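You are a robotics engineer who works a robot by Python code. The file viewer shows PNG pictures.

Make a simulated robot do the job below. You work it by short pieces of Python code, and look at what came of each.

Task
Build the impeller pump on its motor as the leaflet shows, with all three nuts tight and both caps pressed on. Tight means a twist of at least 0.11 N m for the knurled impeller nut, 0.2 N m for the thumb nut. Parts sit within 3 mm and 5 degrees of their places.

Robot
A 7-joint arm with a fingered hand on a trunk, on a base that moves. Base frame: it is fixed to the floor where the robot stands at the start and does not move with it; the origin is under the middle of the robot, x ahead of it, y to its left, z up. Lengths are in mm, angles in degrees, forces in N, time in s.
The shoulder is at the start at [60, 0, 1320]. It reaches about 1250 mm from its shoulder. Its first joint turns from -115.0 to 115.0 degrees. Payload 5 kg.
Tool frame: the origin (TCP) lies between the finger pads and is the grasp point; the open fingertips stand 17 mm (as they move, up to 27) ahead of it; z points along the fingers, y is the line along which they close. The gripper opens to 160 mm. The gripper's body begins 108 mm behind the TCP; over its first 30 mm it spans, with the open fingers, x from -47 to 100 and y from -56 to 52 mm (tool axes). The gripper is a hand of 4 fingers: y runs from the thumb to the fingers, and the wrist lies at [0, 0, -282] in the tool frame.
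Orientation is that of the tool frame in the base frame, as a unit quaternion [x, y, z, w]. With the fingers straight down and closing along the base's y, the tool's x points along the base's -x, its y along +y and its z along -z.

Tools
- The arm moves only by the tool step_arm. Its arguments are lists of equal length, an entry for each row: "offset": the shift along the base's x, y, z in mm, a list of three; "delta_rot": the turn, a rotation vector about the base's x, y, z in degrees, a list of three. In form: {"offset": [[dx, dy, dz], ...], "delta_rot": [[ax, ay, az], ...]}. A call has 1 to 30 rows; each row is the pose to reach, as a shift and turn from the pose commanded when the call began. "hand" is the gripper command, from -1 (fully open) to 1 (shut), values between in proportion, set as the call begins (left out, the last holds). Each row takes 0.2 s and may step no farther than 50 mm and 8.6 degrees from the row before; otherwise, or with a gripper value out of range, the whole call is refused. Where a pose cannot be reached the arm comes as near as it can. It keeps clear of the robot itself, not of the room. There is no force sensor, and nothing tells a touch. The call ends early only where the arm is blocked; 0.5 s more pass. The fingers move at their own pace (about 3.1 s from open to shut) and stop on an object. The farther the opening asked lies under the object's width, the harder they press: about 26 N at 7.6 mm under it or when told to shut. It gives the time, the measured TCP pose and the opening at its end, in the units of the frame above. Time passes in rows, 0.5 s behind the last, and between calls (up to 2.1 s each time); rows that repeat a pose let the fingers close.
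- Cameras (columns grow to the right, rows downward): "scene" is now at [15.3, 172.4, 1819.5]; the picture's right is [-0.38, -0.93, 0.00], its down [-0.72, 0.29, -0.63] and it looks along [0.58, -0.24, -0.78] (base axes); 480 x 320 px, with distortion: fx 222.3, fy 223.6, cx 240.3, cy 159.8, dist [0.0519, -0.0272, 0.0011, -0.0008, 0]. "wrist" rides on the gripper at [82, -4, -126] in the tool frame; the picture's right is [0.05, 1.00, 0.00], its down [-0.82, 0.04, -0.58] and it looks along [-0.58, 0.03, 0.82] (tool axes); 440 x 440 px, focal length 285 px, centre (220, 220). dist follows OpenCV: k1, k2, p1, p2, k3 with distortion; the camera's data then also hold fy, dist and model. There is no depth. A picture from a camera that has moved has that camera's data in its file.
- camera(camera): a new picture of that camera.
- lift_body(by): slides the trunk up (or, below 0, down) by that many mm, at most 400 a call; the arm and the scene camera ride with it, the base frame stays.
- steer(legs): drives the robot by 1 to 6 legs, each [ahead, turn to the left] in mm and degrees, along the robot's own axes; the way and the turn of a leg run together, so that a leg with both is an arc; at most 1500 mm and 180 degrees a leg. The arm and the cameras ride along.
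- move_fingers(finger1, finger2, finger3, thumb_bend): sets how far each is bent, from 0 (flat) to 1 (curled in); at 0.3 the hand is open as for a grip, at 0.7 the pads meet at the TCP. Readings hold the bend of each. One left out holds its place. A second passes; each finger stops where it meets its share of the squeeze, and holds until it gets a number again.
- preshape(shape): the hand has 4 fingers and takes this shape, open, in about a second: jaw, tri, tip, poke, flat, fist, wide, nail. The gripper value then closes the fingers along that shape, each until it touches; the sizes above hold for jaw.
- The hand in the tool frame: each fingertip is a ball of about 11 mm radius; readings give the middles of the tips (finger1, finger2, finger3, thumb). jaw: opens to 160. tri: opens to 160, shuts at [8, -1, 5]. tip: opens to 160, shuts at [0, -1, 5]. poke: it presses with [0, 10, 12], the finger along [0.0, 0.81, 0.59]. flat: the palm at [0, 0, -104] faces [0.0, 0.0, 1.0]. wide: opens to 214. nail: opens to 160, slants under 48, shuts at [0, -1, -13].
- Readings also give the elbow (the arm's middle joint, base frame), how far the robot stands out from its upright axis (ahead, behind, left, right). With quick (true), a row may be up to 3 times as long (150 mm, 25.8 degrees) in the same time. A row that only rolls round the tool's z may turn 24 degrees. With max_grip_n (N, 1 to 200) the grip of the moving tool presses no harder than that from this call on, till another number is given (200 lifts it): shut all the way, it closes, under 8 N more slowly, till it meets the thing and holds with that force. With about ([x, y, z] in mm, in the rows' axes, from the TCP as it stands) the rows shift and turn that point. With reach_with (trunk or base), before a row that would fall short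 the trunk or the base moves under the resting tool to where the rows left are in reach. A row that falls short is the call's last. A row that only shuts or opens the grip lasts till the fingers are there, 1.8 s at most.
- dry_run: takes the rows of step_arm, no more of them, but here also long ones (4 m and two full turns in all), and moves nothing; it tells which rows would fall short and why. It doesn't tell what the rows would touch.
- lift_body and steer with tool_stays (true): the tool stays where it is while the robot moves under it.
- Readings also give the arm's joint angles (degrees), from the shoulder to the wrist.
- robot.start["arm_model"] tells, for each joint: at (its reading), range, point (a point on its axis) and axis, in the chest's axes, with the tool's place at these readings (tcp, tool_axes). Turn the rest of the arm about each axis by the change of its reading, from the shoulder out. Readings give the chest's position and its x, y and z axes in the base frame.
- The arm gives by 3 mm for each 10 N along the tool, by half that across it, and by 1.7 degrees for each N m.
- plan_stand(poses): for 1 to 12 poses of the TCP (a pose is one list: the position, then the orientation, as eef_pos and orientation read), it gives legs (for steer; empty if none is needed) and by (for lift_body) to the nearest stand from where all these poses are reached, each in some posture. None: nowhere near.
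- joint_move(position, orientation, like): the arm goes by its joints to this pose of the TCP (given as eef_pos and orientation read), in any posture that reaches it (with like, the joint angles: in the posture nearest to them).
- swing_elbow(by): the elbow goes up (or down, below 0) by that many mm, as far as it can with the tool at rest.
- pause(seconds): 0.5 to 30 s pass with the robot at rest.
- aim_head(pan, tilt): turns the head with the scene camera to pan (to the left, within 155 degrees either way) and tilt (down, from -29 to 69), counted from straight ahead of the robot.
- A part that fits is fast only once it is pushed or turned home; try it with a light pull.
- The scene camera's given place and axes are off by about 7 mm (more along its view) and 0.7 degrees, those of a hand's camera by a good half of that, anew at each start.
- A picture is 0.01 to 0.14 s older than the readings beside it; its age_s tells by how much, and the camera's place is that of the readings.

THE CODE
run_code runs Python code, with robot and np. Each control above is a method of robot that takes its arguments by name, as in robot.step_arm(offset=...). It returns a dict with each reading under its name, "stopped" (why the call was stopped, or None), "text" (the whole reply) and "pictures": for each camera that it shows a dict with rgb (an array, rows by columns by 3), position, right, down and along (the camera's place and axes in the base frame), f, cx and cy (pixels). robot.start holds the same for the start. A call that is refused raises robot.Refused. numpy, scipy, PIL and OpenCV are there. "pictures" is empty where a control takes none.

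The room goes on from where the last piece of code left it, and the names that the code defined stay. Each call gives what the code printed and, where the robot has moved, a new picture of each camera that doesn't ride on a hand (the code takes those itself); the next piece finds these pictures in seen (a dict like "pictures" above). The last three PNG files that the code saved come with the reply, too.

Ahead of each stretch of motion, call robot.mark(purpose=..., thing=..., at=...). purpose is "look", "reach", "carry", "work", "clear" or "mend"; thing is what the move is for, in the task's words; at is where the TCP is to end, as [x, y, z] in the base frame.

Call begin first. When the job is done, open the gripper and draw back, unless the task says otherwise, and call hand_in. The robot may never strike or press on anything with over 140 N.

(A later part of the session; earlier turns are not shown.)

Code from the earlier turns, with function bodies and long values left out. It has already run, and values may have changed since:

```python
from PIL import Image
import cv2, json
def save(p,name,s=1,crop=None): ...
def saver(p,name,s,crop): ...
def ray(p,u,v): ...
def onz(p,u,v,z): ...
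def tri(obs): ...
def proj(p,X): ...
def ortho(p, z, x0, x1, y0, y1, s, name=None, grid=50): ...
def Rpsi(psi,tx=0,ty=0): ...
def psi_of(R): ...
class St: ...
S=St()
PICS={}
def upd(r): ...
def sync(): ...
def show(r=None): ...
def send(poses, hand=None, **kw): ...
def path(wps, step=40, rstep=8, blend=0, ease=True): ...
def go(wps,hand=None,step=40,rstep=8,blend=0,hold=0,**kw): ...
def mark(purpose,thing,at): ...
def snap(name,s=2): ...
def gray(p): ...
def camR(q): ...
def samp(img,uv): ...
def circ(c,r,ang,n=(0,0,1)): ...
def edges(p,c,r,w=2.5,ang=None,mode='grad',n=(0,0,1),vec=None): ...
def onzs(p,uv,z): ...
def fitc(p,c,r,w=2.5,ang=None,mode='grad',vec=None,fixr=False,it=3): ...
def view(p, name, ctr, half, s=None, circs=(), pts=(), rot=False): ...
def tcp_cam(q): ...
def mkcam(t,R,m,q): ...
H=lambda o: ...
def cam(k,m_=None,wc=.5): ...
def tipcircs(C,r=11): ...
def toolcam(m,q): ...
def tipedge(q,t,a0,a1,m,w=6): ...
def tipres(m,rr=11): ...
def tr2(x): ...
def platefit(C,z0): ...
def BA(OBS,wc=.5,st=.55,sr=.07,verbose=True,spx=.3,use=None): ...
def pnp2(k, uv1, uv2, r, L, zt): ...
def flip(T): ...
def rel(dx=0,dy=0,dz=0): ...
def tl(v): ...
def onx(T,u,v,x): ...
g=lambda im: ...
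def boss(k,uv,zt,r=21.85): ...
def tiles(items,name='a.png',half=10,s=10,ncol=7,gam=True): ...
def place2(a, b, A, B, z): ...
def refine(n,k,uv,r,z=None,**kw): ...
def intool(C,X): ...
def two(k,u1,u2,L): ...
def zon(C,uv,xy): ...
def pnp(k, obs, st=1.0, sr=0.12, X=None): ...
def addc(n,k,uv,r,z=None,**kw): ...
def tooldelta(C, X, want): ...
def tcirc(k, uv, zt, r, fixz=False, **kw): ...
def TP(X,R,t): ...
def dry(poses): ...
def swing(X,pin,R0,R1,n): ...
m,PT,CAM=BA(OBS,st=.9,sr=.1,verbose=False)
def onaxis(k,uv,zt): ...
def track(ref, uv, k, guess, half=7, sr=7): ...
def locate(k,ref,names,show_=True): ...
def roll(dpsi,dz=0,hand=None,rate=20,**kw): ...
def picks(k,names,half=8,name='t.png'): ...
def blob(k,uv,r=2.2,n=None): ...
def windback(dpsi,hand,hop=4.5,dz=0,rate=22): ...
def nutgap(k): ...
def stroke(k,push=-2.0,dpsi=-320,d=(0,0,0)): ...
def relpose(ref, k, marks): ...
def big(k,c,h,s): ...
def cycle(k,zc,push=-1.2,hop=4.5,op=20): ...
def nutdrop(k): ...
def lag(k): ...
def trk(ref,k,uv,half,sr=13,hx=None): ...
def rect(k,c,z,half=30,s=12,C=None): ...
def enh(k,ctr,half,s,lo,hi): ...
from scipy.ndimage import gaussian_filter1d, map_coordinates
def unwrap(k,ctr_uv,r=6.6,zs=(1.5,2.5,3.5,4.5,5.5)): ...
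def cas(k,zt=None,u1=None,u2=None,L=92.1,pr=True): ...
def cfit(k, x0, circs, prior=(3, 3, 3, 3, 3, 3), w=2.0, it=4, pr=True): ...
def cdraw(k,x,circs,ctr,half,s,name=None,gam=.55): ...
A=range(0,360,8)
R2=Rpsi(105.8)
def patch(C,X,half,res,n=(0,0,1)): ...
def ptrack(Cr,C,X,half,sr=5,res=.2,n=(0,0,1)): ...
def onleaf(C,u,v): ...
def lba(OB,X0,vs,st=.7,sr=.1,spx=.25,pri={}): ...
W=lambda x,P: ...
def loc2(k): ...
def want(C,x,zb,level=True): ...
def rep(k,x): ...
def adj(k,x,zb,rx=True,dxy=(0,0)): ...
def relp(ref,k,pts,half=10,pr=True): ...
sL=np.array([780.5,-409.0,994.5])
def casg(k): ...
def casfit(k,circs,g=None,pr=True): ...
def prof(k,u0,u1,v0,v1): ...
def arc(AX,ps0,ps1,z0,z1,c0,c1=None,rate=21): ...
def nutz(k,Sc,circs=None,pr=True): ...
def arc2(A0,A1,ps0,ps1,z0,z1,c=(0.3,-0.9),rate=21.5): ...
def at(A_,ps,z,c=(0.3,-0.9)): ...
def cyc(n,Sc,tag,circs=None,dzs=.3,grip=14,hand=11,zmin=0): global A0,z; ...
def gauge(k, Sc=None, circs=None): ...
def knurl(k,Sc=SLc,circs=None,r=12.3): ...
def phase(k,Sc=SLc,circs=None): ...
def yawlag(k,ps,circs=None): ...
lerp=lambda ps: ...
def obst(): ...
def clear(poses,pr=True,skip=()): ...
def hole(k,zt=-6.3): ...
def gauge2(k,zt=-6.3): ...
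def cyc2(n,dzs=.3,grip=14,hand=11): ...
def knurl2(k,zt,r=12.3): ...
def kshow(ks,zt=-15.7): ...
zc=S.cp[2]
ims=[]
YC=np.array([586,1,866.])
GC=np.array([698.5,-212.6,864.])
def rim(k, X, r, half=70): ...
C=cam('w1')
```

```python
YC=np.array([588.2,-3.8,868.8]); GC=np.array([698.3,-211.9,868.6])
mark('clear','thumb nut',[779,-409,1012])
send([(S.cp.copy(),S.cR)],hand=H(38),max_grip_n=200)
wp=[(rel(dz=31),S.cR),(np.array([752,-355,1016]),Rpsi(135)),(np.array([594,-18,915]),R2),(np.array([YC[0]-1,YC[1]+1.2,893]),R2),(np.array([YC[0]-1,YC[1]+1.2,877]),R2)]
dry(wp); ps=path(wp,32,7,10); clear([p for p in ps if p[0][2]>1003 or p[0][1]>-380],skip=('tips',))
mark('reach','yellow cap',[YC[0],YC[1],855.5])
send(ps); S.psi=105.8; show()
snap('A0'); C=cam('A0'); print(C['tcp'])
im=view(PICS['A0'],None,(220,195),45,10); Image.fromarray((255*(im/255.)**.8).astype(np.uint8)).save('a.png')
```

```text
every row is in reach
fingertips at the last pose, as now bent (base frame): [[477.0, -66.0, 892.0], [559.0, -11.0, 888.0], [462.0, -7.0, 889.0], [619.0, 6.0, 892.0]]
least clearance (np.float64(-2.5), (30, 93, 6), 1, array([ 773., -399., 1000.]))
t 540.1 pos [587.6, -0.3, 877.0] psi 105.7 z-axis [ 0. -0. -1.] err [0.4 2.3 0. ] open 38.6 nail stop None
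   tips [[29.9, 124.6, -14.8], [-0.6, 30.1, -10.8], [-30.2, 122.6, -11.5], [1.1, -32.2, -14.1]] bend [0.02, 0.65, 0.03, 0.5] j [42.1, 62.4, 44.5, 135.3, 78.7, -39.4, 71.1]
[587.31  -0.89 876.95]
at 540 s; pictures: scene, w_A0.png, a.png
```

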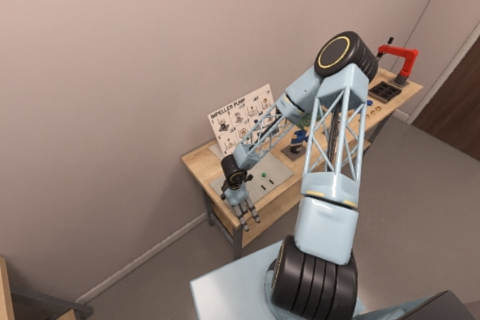

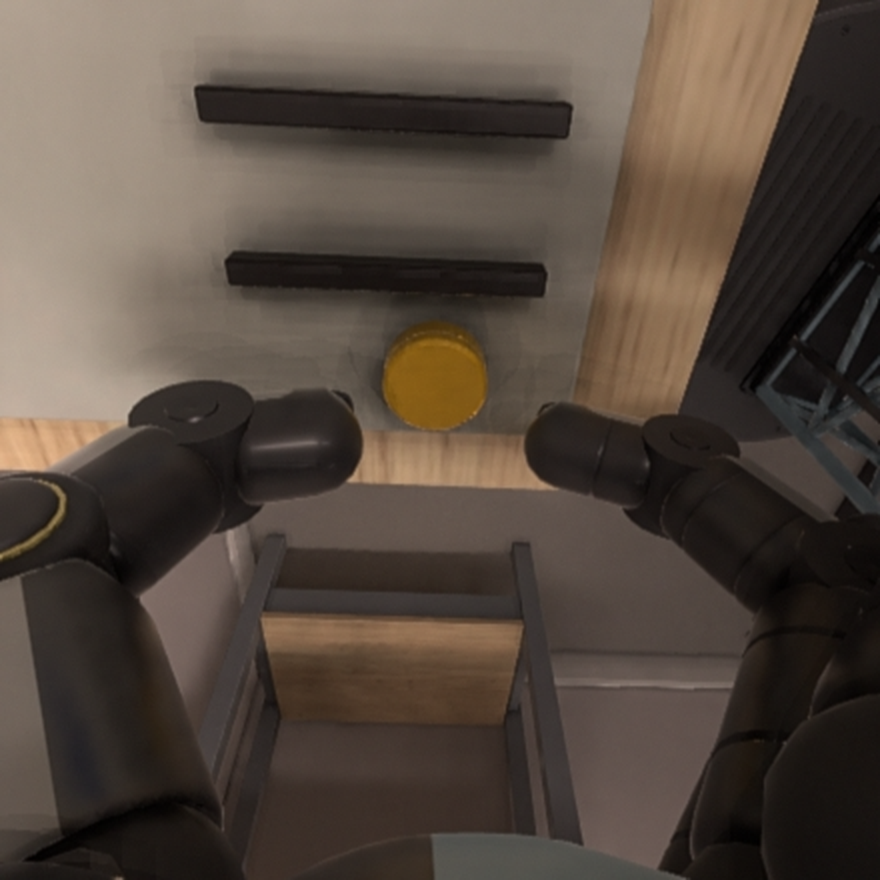

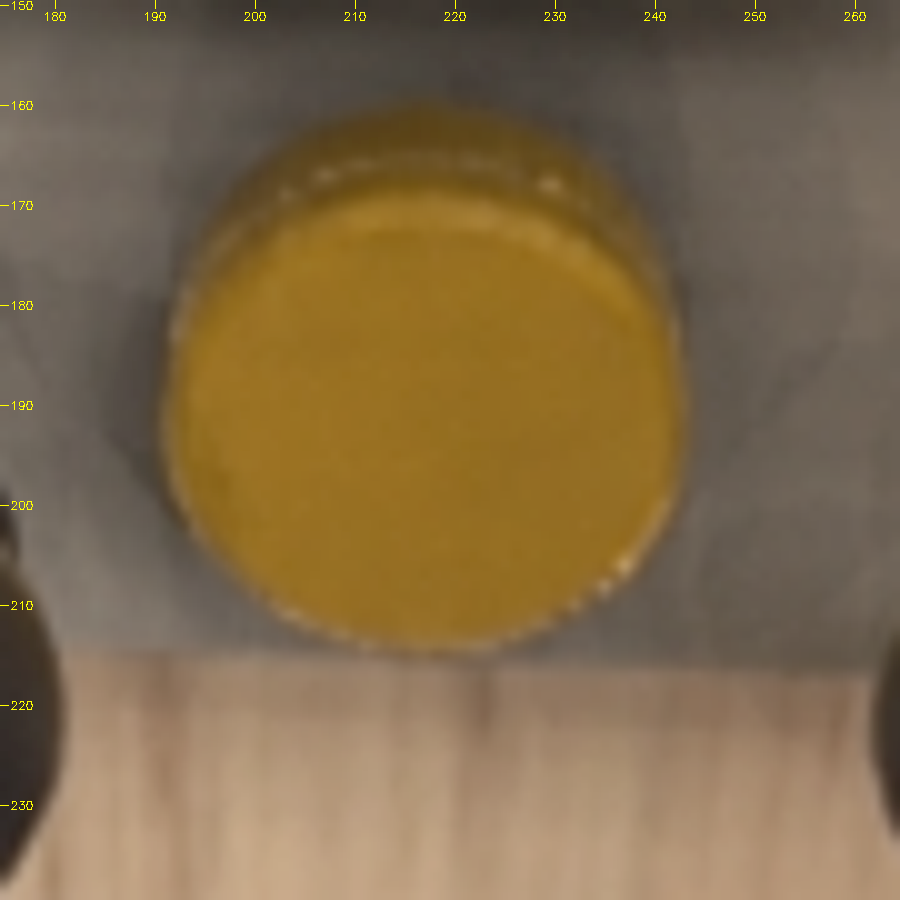

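```python
YV=dict(vec=(-.3,-.2,.8))
zt=876.95-868.8
print(tcirc('A0',(217,193),zt+1,14.2,fixz=True,ang=range(70,291,5),**YV), tcirc('A0',(217,184),zt+12.5,14.2,fixz=True,fixr=True,ang=range(-55,56,5),**YV))
```

```text
code11:27: RuntimeWarning: invalid value encountered in sqrt
  uv,g=edges(p,c,r,w if i==0 else min(w,1.8),ang,mode,vec=vec); X=onzs(p,uv,c[2])[:,:2]; wt=np.sqrt(np.minimum(g/np.median(g),1.5))
Traceback (most recent call last):
  File "code241", line 3, in <module>
    print(tcirc('A0',(217,193),zt+1,14.2,fixz=True,ang=range(70,291,5),**YV), tcirc('A0',(217,184),zt+12.5,14.2,fixz=True,fixr=True,ang=range(-55,56,5),**YV))
                                                                              ~~~~~^^^^^^^^^^^^^^^^^^^^^^^^^^^^^^^^^^^^^^^^^^^^^^^^^^^^^^^^^^^^^^^^^^^^^^^^^^
  File "code56", line 6, in tcirc
    c,rr,e,_=fitc(T,c,r,w=2.5 if i==0 else 1.5,**kw); o=T['position']
             ~~~~^^^^^^^^^^^^^^^^^^^^^^^^^^^^^^^^^^^
  File "code11", line 29, in fitc
    o=least_squares(f,[c[0],c[1],r],loss='cauchy',f_scale=.2); c[:2]=o.x[:2]
ValueError: Residuals are not finite in the initial point.
at 540 s; pictures: none, as the robot has not moved
```

```python
def chroma(k,col):
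    q=dict(PICS[k]); a=np.asarray(q['rgb']).astype(float)
    c=(a[...,0]-a[...,2])/(a.sum(2)+30)*400 if col=='Y' else (a[...,1]-a[...,0])/(a.sum(2)+30)*700+60
    q['rgb']=np.repeat(np.clip(c,0,255)[...,None],3,2); PICS[k+'c']=q; return k+'c'
YM=[((0,0,1.0),14.1,range(85,276,5)),((0,0,12.5),14.2,range(-55,56,5))]
xy=cfit(chroma('A0','Y'),[3,-2,8.15,0,0,0],YM,prior=(2,2,.05,.02,.02,.01))
cdraw('A0',xy,YM+[((0,0,0),12.8,A)],(220,195),45,10,'a.png',gam=.8);
```

```text
A0c pose [ 2.84 -2.21  8.16  0.    0.   -0.  ] sd [0.07 0.03 0.05 0.02 0.02 0.01] dr [-0.39 -0.26] res 0.19
at 540 s; pictures: a.png
```

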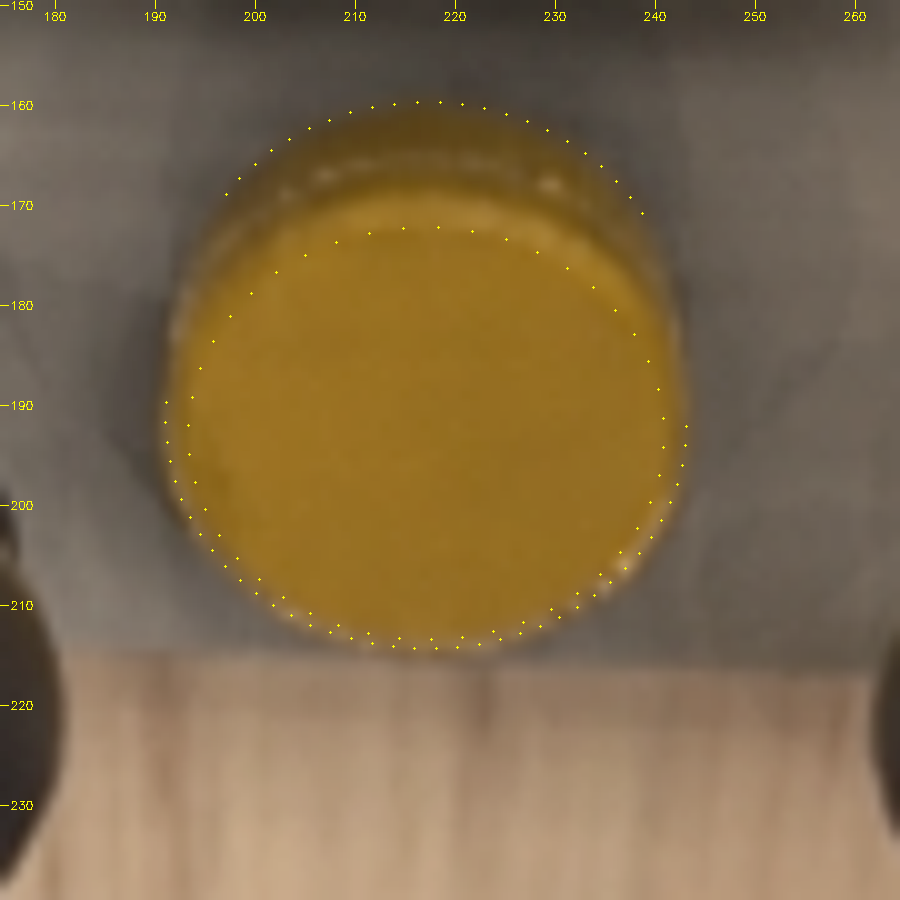

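```python
p=tl([2.4,-1.3,0])
go([(np.array([p[0],p[1],869]),R2),(np.array([p[0],p[1],854.3]),R2)],step=7)
snap('A1',0); C=cam('A1'); print(C['tcp'])
YM=[((0,0,1.0),13.85,list(range(130,231,5))),((0,0,12.5),13.95,range(-55,56,5))]
xy=cfit(chroma('A1','Y'),[0,-1,C['tcp'][2]-868.8,0,0,0],YM,prior=(2,2,.05,.02,.02,.01),w=3)
cdraw('A1',xy,YM+[((0,0,0),12.8,A)],(220,215),45,10,'a.png',gam=.8);
```

```text
t 541.5 pos [589.5, -4.8, 855.7] psi 105.7 z-axis [ 0. -0. -1.] err [ 0.4 -0.2  1.4] open 38.6 nail stop None
   tips [[29.9, 124.6, -14.8], [-0.6, 30.1, -10.8], [-30.2, 122.6, -11.5], [1.1, -32.2, -14.1]] bend [0.02, 0.65, 0.03, 0.5] j [41.5, 64.8, 42.7, 133.8, 75.9, -39.4, 72.2]
[589.55  -4.35 855.98]
A1c pose [ -2.18  -1.51 -12.84   0.    -0.     0.  ] sd [0.09 0.03 0.05 0.02 0.02 0.01] dr [0.05 0.21] res 0.13
at 542 s; pictures: scene, a.png
```

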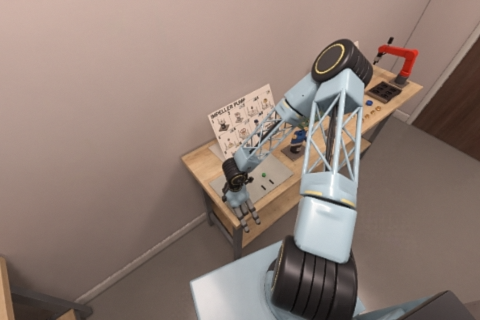

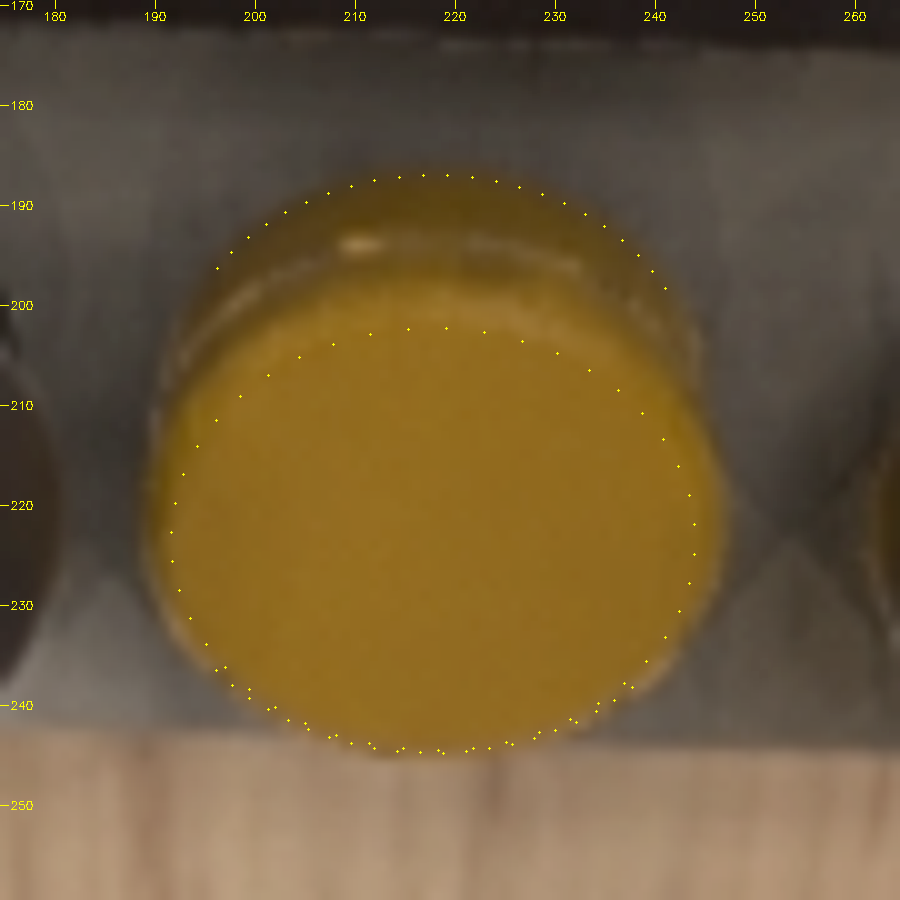

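```python
p=tl([-1.9,-.3,0])
go([(p,R2)],step=1)
snap('A2',0); C=cam('A2'); xy=cfit(chroma('A2','Y'),[0,-1,C['tcp'][2]-868.8,0,0,0],YM,prior=(2,2,.05,.02,.02,.01),w=3); print(C['tcp'])
if abs(xy[0])<1.3:
    go([(rel(dz=-0.6),R2)],hand=1,max_grip_n=12,hold=1)
    snap('A3',0)
    mark('carry','yellow cap',[793,-453.4,990])
    go([(rel(dz=22),R2)],step=7.5)
    snap('A4',0); xy=cfit(chroma('A4','Y'),[0,-1,-13,0,0,0],YM,prior=(2,2,1,3,3,.01),w=3)
    Image.fromarray(np.hstack([cdraw('A3',xy,[],(220,215),40,9,gam=.7),cdraw('A4',xy,YM+[((0,0,0),12.8,A)],(220,215),40,9,gam=.7)])).save('a.png')
```

```text
t 542.1 pos [589.3, -3.1, 856.7] psi 105.7 z-axis [ 0. -0. -1.] err [ 0.4 -0.5  2.4] open 38.1 nail stop None
   tips [[29.9, 124.6, -14.8], [-0.4, 29.3, -12.4], [-30.2, 122.6, -11.5], [1.1, -32.2, -14.1]] bend [0.02, 0.65, 0.03, 0.5] j [41.4, 64.8, 42.8, 133.9, 75.8, -39.5, 72.4]
A2c pose [ -1.65  -1.53 -13.12   0.    -0.     0.  ] sd [0.07 0.03 0.05 0.02 0.02 0.01] dr [0.01 0.17] res 0.16
[589.12  -3.18 855.69]
at 542 s; pictures: scene
```

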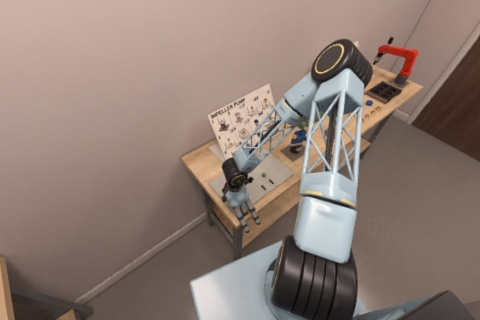

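```python
p=tl([-1.2,-.2,0])
go([(p,R2)],hand=1,max_grip_n=12,hold=1)
snap('A3',0)
mark('carry','yellow cap',[793,-453.4,990])
go([(rel(dz=22),R2)],step=7.5)
snap('A4',0); xy=cfit(chroma('A4','Y'),[0,-1,-13,0,0,0],YM,prior=(2,2,1,3,3,.01),w=3)
Image.fromarray(np.hstack([cdraw('A3',xy,[],(220,215),40,9,gam=.7),cdraw('A4',xy,YM+[((0,0,0),12.8,A)],(220,215),40,9,gam=.7)])).save('a.png')
```

```text
t 543.0 pos [588.5, -1.7, 857.6] psi 105.7 z-axis [ 0. -0. -1.] err [-0.2 -0.3  3.3] open 24.5 nail stop None
   tips [[29.9, 124.6, -14.8], [0.0, 22.6, -11.4], [-29.6, 121.2, -10.3], [0.2, -25.6, -13.0]] bend [0.02, 0.7, 0.04, 0.54] j [41.3, 64.9, 42.9, 133.9, 75.7, -39.6, 72.7]
t 544.3 pos [589.0, -1.5, 877.5] psi 105.7 z-axis [ 0. -0. -1.] err [ 0.3 -0.1  1.2] open 22.2 nail stop None
   tips [[29.9, 95.7, 3.9], [-0.2, 19.3, -11.5], [-29.8, 100.7, 2.0], [-0.4, -25.2, -13.6]] bend [0.26, 0.71, 0.22, 0.53] j [42.3, 62.5, 44.7, 135.0, 78.9, -39.6, 70.7]
A4c pose [  2.31  -1.22 -15.07   0.18   0.05   0.  ] sd [0.19 0.18 0.33 1.15 0.67 0.01] dr [0.01 0.01] res 0.10
at 544 s; pictures: scene, a.png
```

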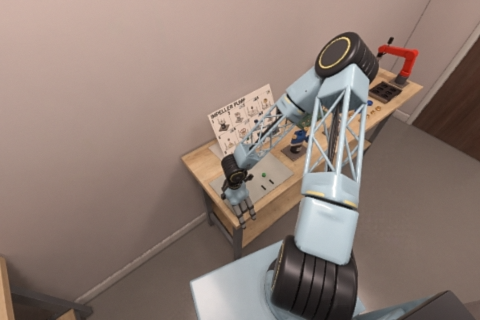

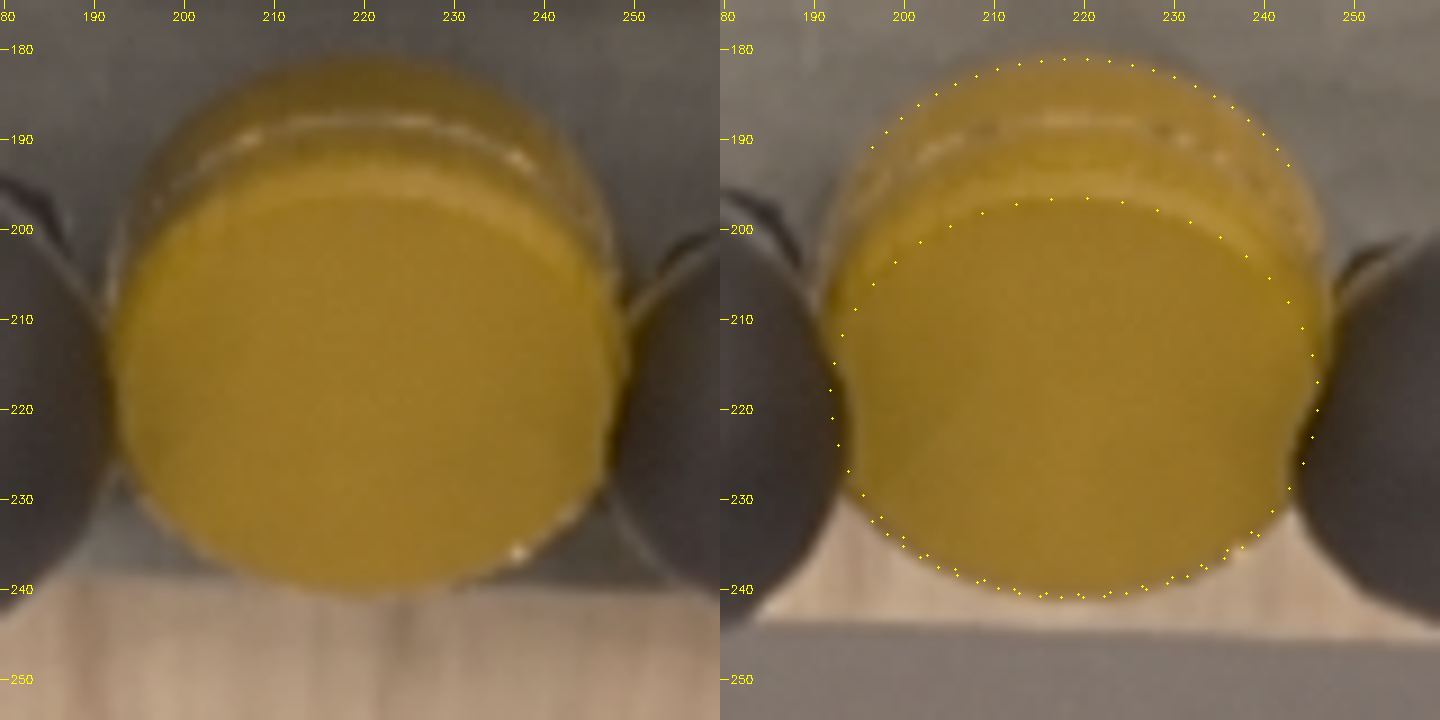

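```python
YM=[((0,0,1.0),13.9,list(range(130,231,5))),((0,0,12.5),14.15,range(-55,56,5))]
for k,z0 in [('A1',-12.84),('A2',-13.1),('A3',-13),('A4',-13)]: cfit(chroma(k,'Y'),[0 if k>'A2' else -1.8,-1,z0,0,0,0],YM,prior=(2,2,2,.3,.3,.01),w=3)
print(cam('A3')['tcp'])
IN=np.array([792.6,-453.5,1001.8]); tgt=IN-R2.apply([1,-1.2,0])-[1.3,-1,0]
wp=[(np.array([600,-28,935]),R2),(np.array([752,-345,1022]),R2),(np.array([tgt[0],tgt[1],1022]),R2),(np.array([tgt[0],tgt[1],1007]),R2)]
ps=path(wp,30,7,12)
if clear(ps[:-2])>2:
    send(ps); show(); snap('A5')
```

```text
A1c pose [ -2.13  -1.48 -12.94   0.16   0.04   0.  ] sd [0.19 0.06 0.28 0.34 0.28 0.01] dr [-0.    0.01] res 0.11
A2c pose [ -1.79  -1.53 -12.93   0.06  -0.2   -0.  ] sd [0.21 0.06 0.31 0.3  0.36 0.01] dr [-0.02  0.01] res 0.15
A3c pose [  1.19  -0.69 -13.07   0.1   -0.37   0.  ] sd [0.18 0.06 0.3  0.31 0.52 0.01] dr [-0. -0.] res 0.16
A4c pose [  1.72  -1.23 -14.27  -0.    -0.05   0.  ] sd [0.19 0.05 0.29 0.29 0.28 0.01] dr [ 0.02 -0.01] res 0.09
[588.37  -0.82 856.66]
least clearance (np.float64(12.0), (0, 0, 0), 2, array([ 771., -400., 1022.]))
t 548.7 pos [791.5, -450.6, 1008.5] psi 105.9 z-axis [ 0. -0. -1.] err [1.6 1.3 1.5] open 22.1 nail stop None
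   tips [[29.6, 95.4, 5.2], [-0.2, 19.3, -11.5], [-29.8, 93.9, 4.1], [-0.4, -25.2, -13.6]] bend [0.27, 0.71, 0.27, 0.53] j [68.1, 66.8, 55.4, 84.4, 120.4, -61.2, -14.8]
at 549 s; pictures: scene, w_A5.png
```

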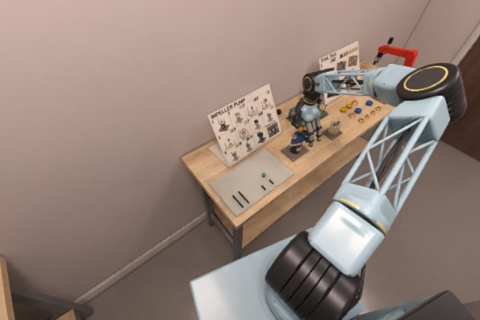

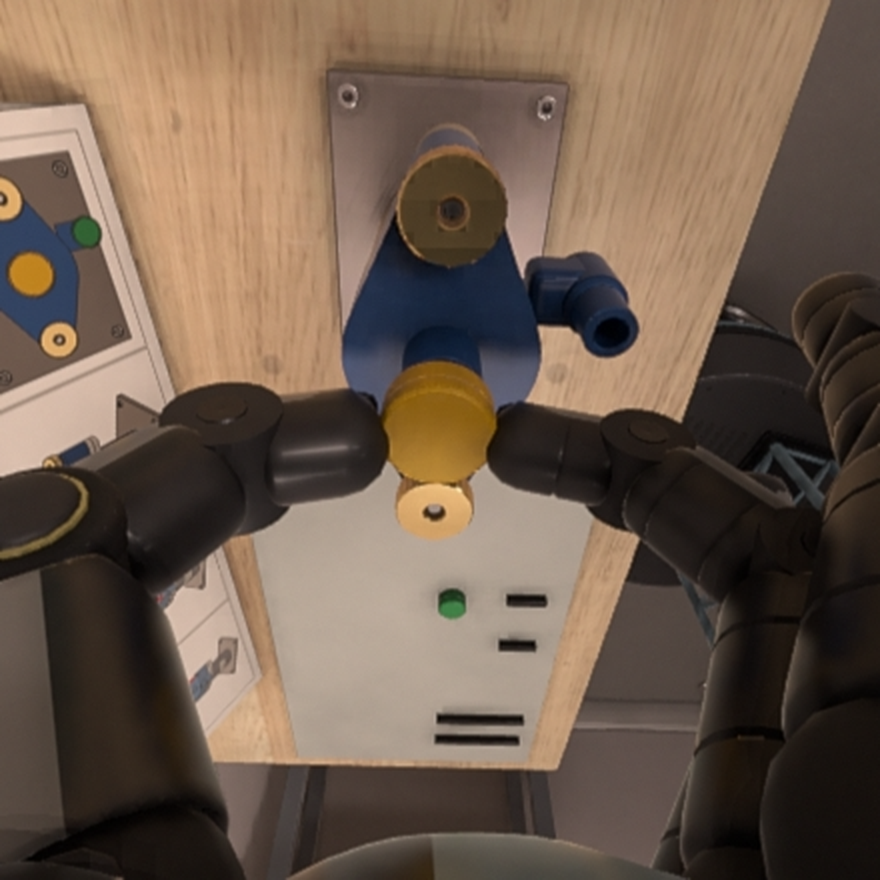

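```python
CI2=[((15.97,44.33,-12),4.62,A),((16.1,43.93,-12),7.33,range(100,300,8)),((0,0,0),29.43,list(range(72,103,3))+list(range(-102,-71,3))),((45.8,.6,-15.6),3.7,A),((-46.5,.2,-15.6),3.7,A),((45.8,.6,-15.6),12.15,range(100,261,8))]
xr=casfit('A5',CI2); print('inlet top',np.round(W(xr,[0,0,-20]),2))
xy=cfit(chroma('A5','Y'),[1.2,-1.2,-13.3,0,0,0],YM,prior=(2,2,.5,2,2,.01),w=3); print('cap foot',np.round(W(xy,[0,0,12.5]),2))
Image.fromarray(np.hstack([cdraw('A5',xr,CI2+[((0,0,0),11.55,range(-90,91,8))],(245,170),110,4,gam=.7),cdraw('A5',xy,YM+[((0,0,0),12.8,A)],(220,205),44,10,gam=.7)])).save('a.png')
```

```text
A5 pose [ 2.23 -0.5  26.21  0.17 -0.02 -0.23] sd [0.04 0.02 0.07 0.07 0.05 0.02] dr [-0.05 -0.03  0.04 -0.12 -0.14  0.18] res 0.24
inlet top [ 2.24 -0.44  6.21]
A5c pose [  4.86  -1.82 -15.92  -3.05 -11.58  -0.  ] sd [0.48 0.22 0.34 1.45 2.33 0.01] dr [0.02 0.01] res 0.29
cap foot [ 2.35 -1.16 -3.69]
at 549 s; pictures: a.png
```

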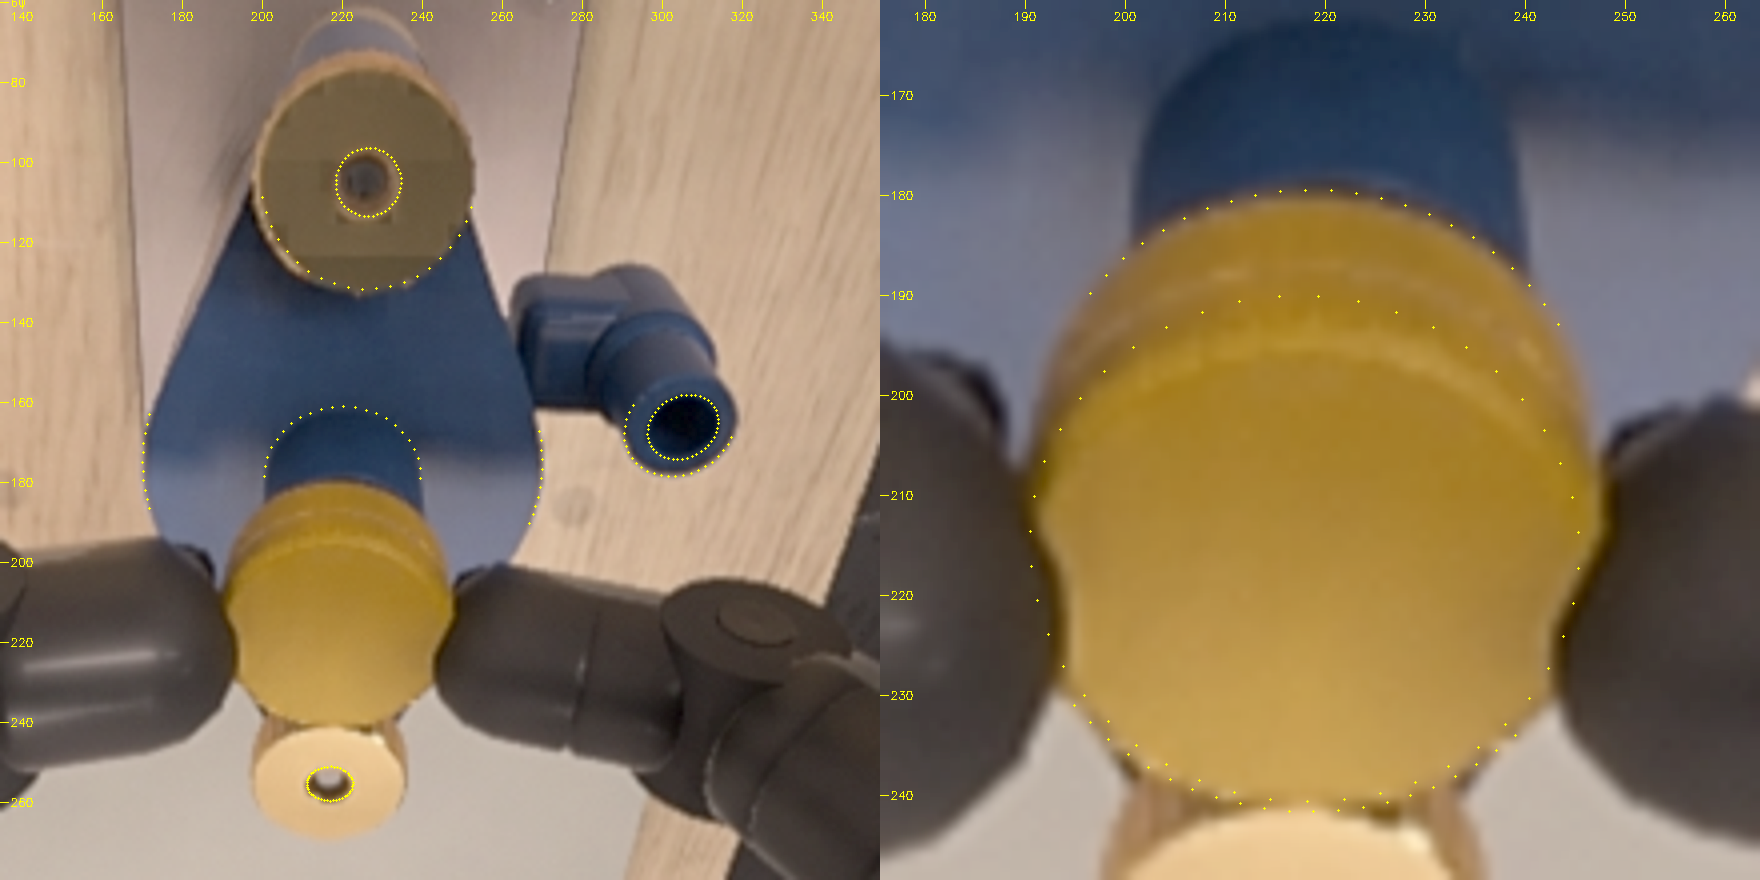

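```python
YM2=[((0,0,0),12.8,range(-50,51,5)),((0,0,12.5),14.15,range(-55,56,5))]
def capst(k,col='Y',z0=-13.3):
    xr=casfit(k,CI2,pr=False); it=W(xr,[0,0,-20]); T=toolcam(m,PICS[k]); a=np.asarray(PICS[chroma(k,col)]['rgb'])[...,0]
    us=np.arange(214,225,1.); vs=np.arange(170,200,.1); p=np.mean([map_coordinates(a,[vs,np.full_like(vs,u)],order=1) for u in us],0); v=vs[np.argmax(np.gradient(gaussian_filter1d(p,4)))]
    P=onx(T,219,v,it[0]+14.15); print(k,'inlet top',np.round(it,2),'foot row %.1f'%v,'foot z (if centred) %.2f'%P[2],'-> depth on the inlet %.2f'%(P[2]-it[2])); return it
capst('A5')
p=tl([.6,.7,0])
go([(p+[0,0,-4],R2),(p+[0,0,-10],R2)],step=2)
snap('A6',0); capst('A6')
im=np.hstack([view(PICS[k],None,(220,205),44,8) for k in ('A5','A6')]); Image.fromarray((255*(im/255.)**.7).astype(np.uint8)).save('a.png')
```

```text
A5 inlet top [ 2.24 -0.44  6.21] foot row 179.6 foot z (if centred) -1.31 -> depth on the inlet -7.52
t 550.3 pos [790.1, -454.3, 998.8] psi 105.8 z-axis [ 0. -0. -1.] err [ 0.7 -1.7  1.8] open 23.0 nail stop None
   tips [[29.6, 95.4, 5.2], [-0.2, 19.3, -11.5], [-29.8, 93.9, 4.1], [-0.7, -24.2, -15.0]] bend [0.27, 0.71, 0.27, 0.53] j [68.2, 67.2, 54.9, 84.5, 119.8, -60.4, -14.6]
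A6 inlet top [ 0.88 -2.83 -2.07] foot row 180.7 foot z (if centred) 0.16 -> depth on the inlet 2.23
at 550 s; pictures: scene, a.png
```

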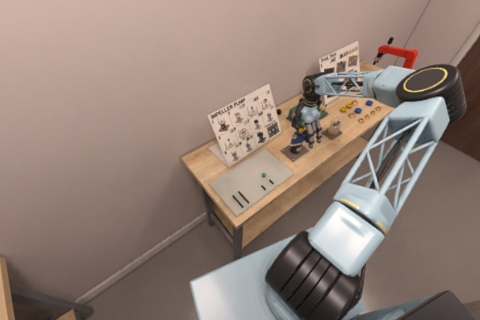

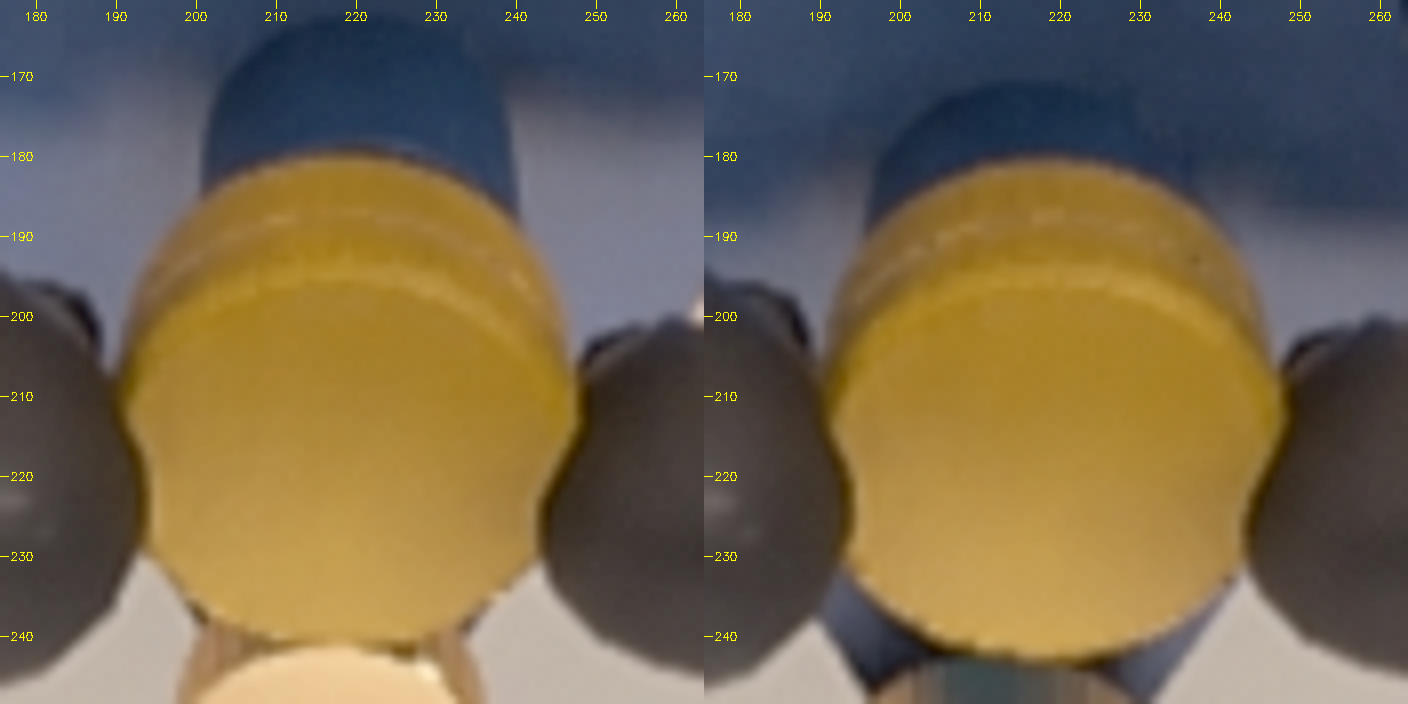

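```python
p=tl([-.3,-1.7,-0.6])
go([(p,R2)],step=1)
snap('A7',0); capst('A7')
im=np.hstack([view(PICS[k],None,(220,205),44,8) for k in ('A6','A7')]); Image.fromarray((255*(im/255.)**.7).astype(np.uint8)).save('a.png')
```

```text
t 551.0 pos [792.8, -451.6, 997.6] psi 105.8 z-axis [ 0. -0. -1.] err [1.9 0.3 0. ] open 22.3 nail stop None
   tips [[29.6, 95.4, 5.2], [-0.2, 19.3, -11.5], [-29.8, 93.9, 4.1], [0.5, -25.4, -13.2]] bend [0.27, 0.71, 0.27, 0.53] j [68.0, 67.3, 54.9, 84.4, 119.9, -60.5, -14.5]
A7 inlet top [ 2.1  -0.94 -3.34] foot row 179.7 foot z (if centred) -1.14 -> depth on the inlet 2.19
at 551 s; pictures: scene, a.png
```

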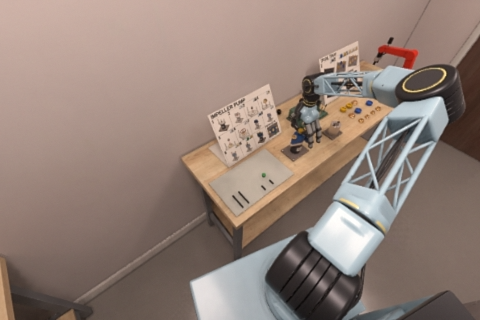

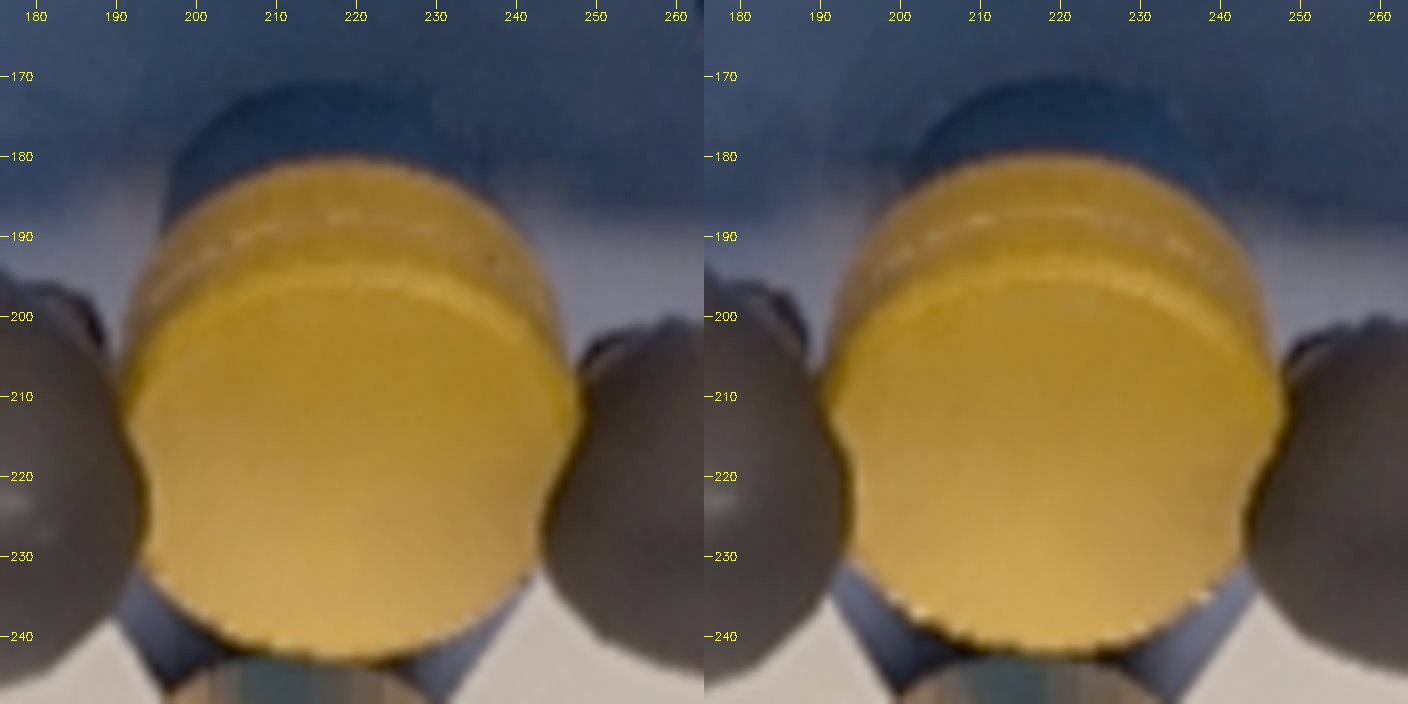

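```python
mark('work','yellow cap',[792.6,-453.4,989])
go([(rel(dz=-8),R2)],step=1.6,hand=1,max_grip_n=200)
snap('A8',0); capst('A8')
im=np.hstack([view(PICS[k],None,(220,205),44,8) for k in ('A7','A8')]); Image.fromarray((255*(im/255.)**.7).astype(np.uint8)).save('a.png')
```

```text
t 552.4 pos [791.6, -452.0, 993.5] psi 105.8 z-axis [ 0. -0. -1.] err [ 0.7 -0.1  3.9] open 21.3 nail stop None
   tips [[30.6, 94.9, 3.7], [-0.2, 19.3, -11.5], [-30.9, 95.2, 5.2], [0.0, -24.1, -14.8]] bend [0.27, 0.71, 0.27, 0.54] j [67.8, 67.6, 54.6, 84.3, 119.5, -60.2, -14.4]
A8 inlet top [ 1.66 -0.8  -7.71] foot row 179.7 foot z (if centred) -0.29 -> depth on the inlet 7.43
at 552 s; pictures: scene, a.png
```

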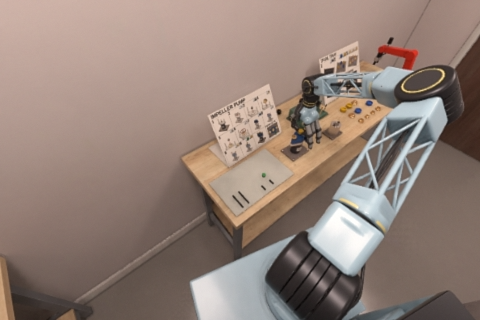

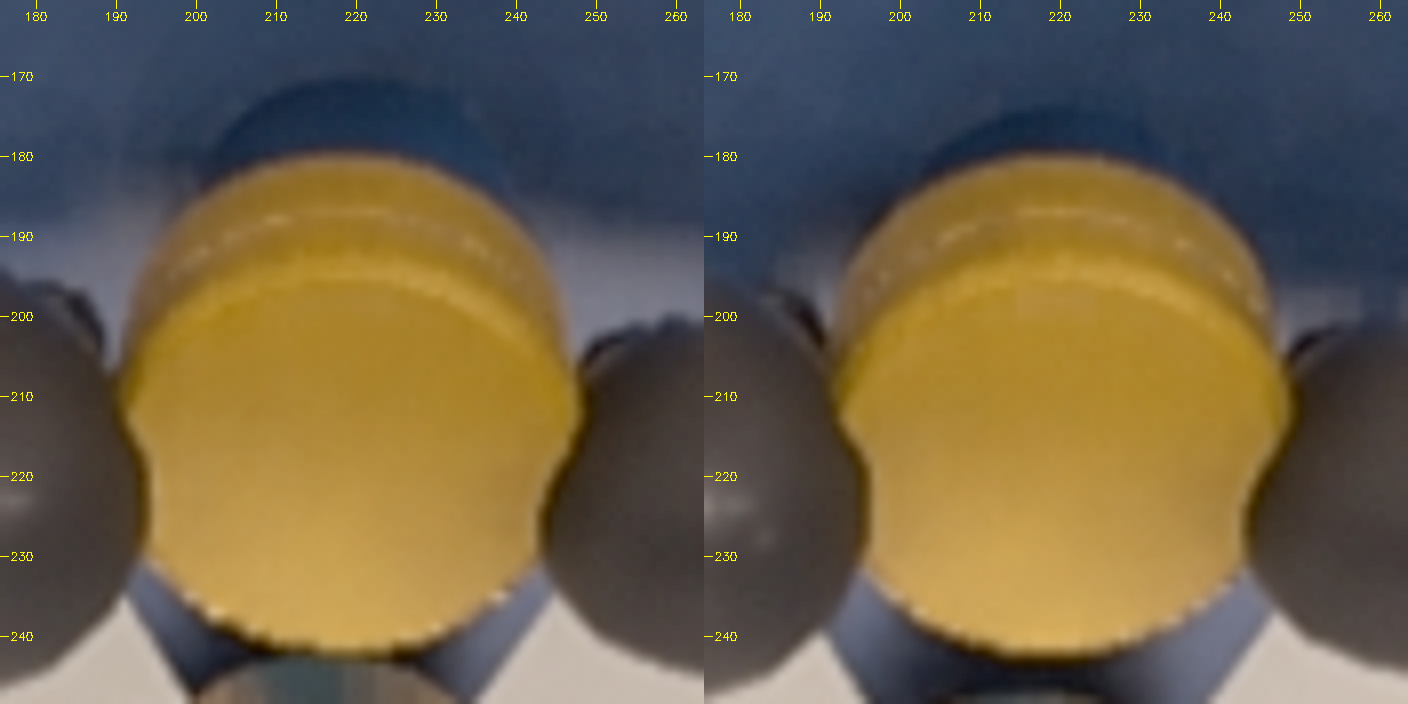

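```python
go([(rel(dz=-6),R2)],step=1.5)
snap('A9',0); capst('A9')
im=np.hstack([view(PICS[k],None,(220,205),44,8) for k in ('A8','A9')]); Image.fromarray((255*(im/255.)**.7).astype(np.uint8)).save('a.png')
```

```text
t 553.6 pos [790.9, -451.9, 991.4] psi 105.8 z-axis [ 0.   -0.01 -1.  ] err [-0.  -0.   7.8] open 22.2 nail stop None
   tips [[30.6, 94.9, 3.7], [0.3, 19.5, -12.4], [-30.9, 95.2, 5.2], [0.2, -24.7, -14.8]] bend [0.27, 0.71, 0.27, 0.54] j [67.8, 67.8, 54.5, 84.4, 119.3, -60.0, -14.2]
A9 inlet top [ 2.35 -0.96 -9.65] foot row 180.7 foot z (if centred) -2.64 -> depth on the inlet 7.01
at 554 s; pictures: scene, a.png
```

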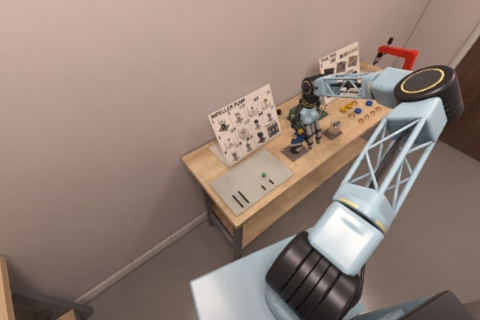

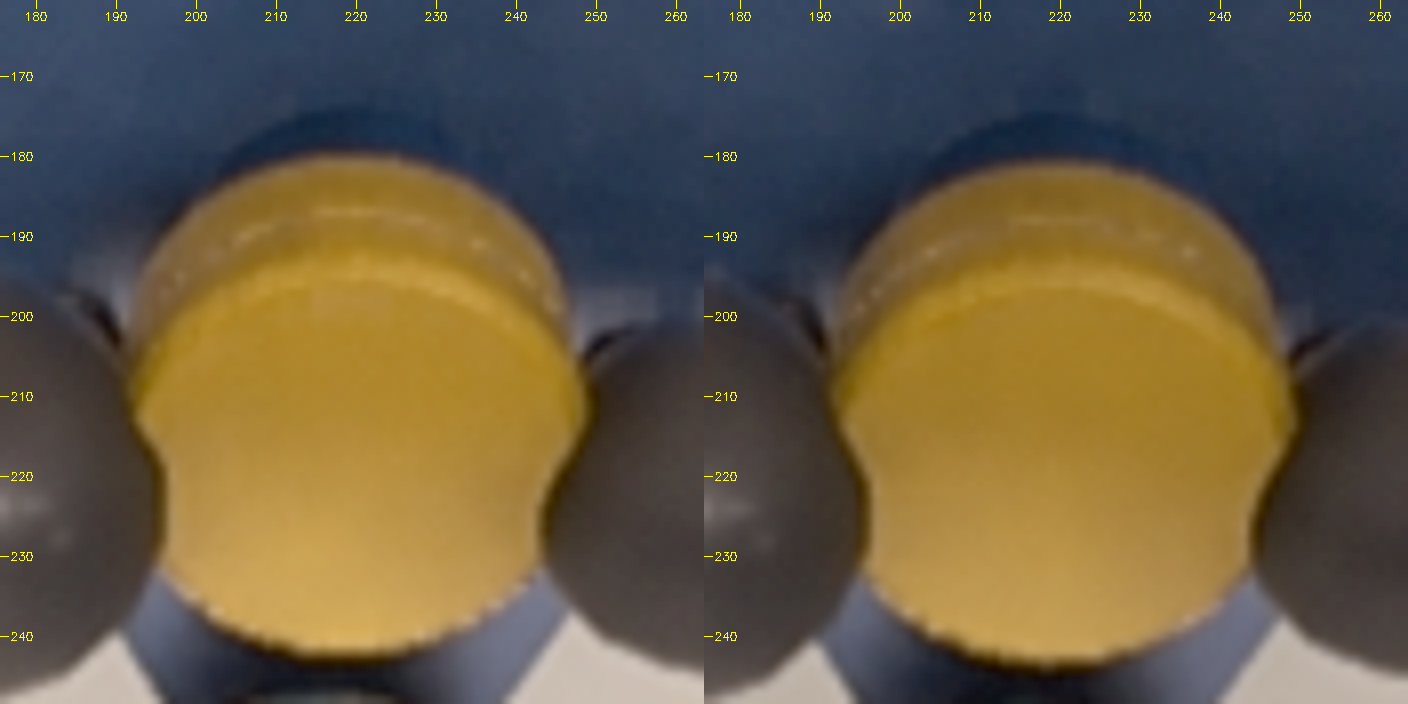

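```python
go([(rel(dz=-4),R2)],step=1.4)
snap('B0',0); capst('B0')
im=np.hstack([view(PICS[k],None,(220,205),44,8) for k in ('A9','B0')]); Image.fromarray((255*(im/255.)**.7).astype(np.uint8)).save('a.png')
ims=[view(PICS['t6'],None,(163,298),36,10),view(PICS['y2g'],None,(232,332),36,10)]; Image.fromarray(np.hstack(ims)[::-1,::-1]).save('b.png')
```

```text
t 554.8 pos [792.4, -434.1, 989.6] psi 106.1 z-axis [ 0.01 -0.02 -1.  ] err [ 1.5 17.8 10. ] open 4.9 nail stop None
   tips [[30.6, 94.9, 3.7], [0.7, 2.3, -19.4], [-30.9, 95.2, 5.2], [0.2, -14.0, -19.0]] bend [0.27, 0.79, 0.27, 0.92] j [67.2, 67.2, 54.0, 86.1, 118.5, -58.7, -12.2]
B0 inlet top [ 19.31   5.37 -12.38] foot row 196.4 foot z (if centred) -45.77 -> depth on the inlet -33.39
at 555 s; pictures: scene, a.png, b.png
```

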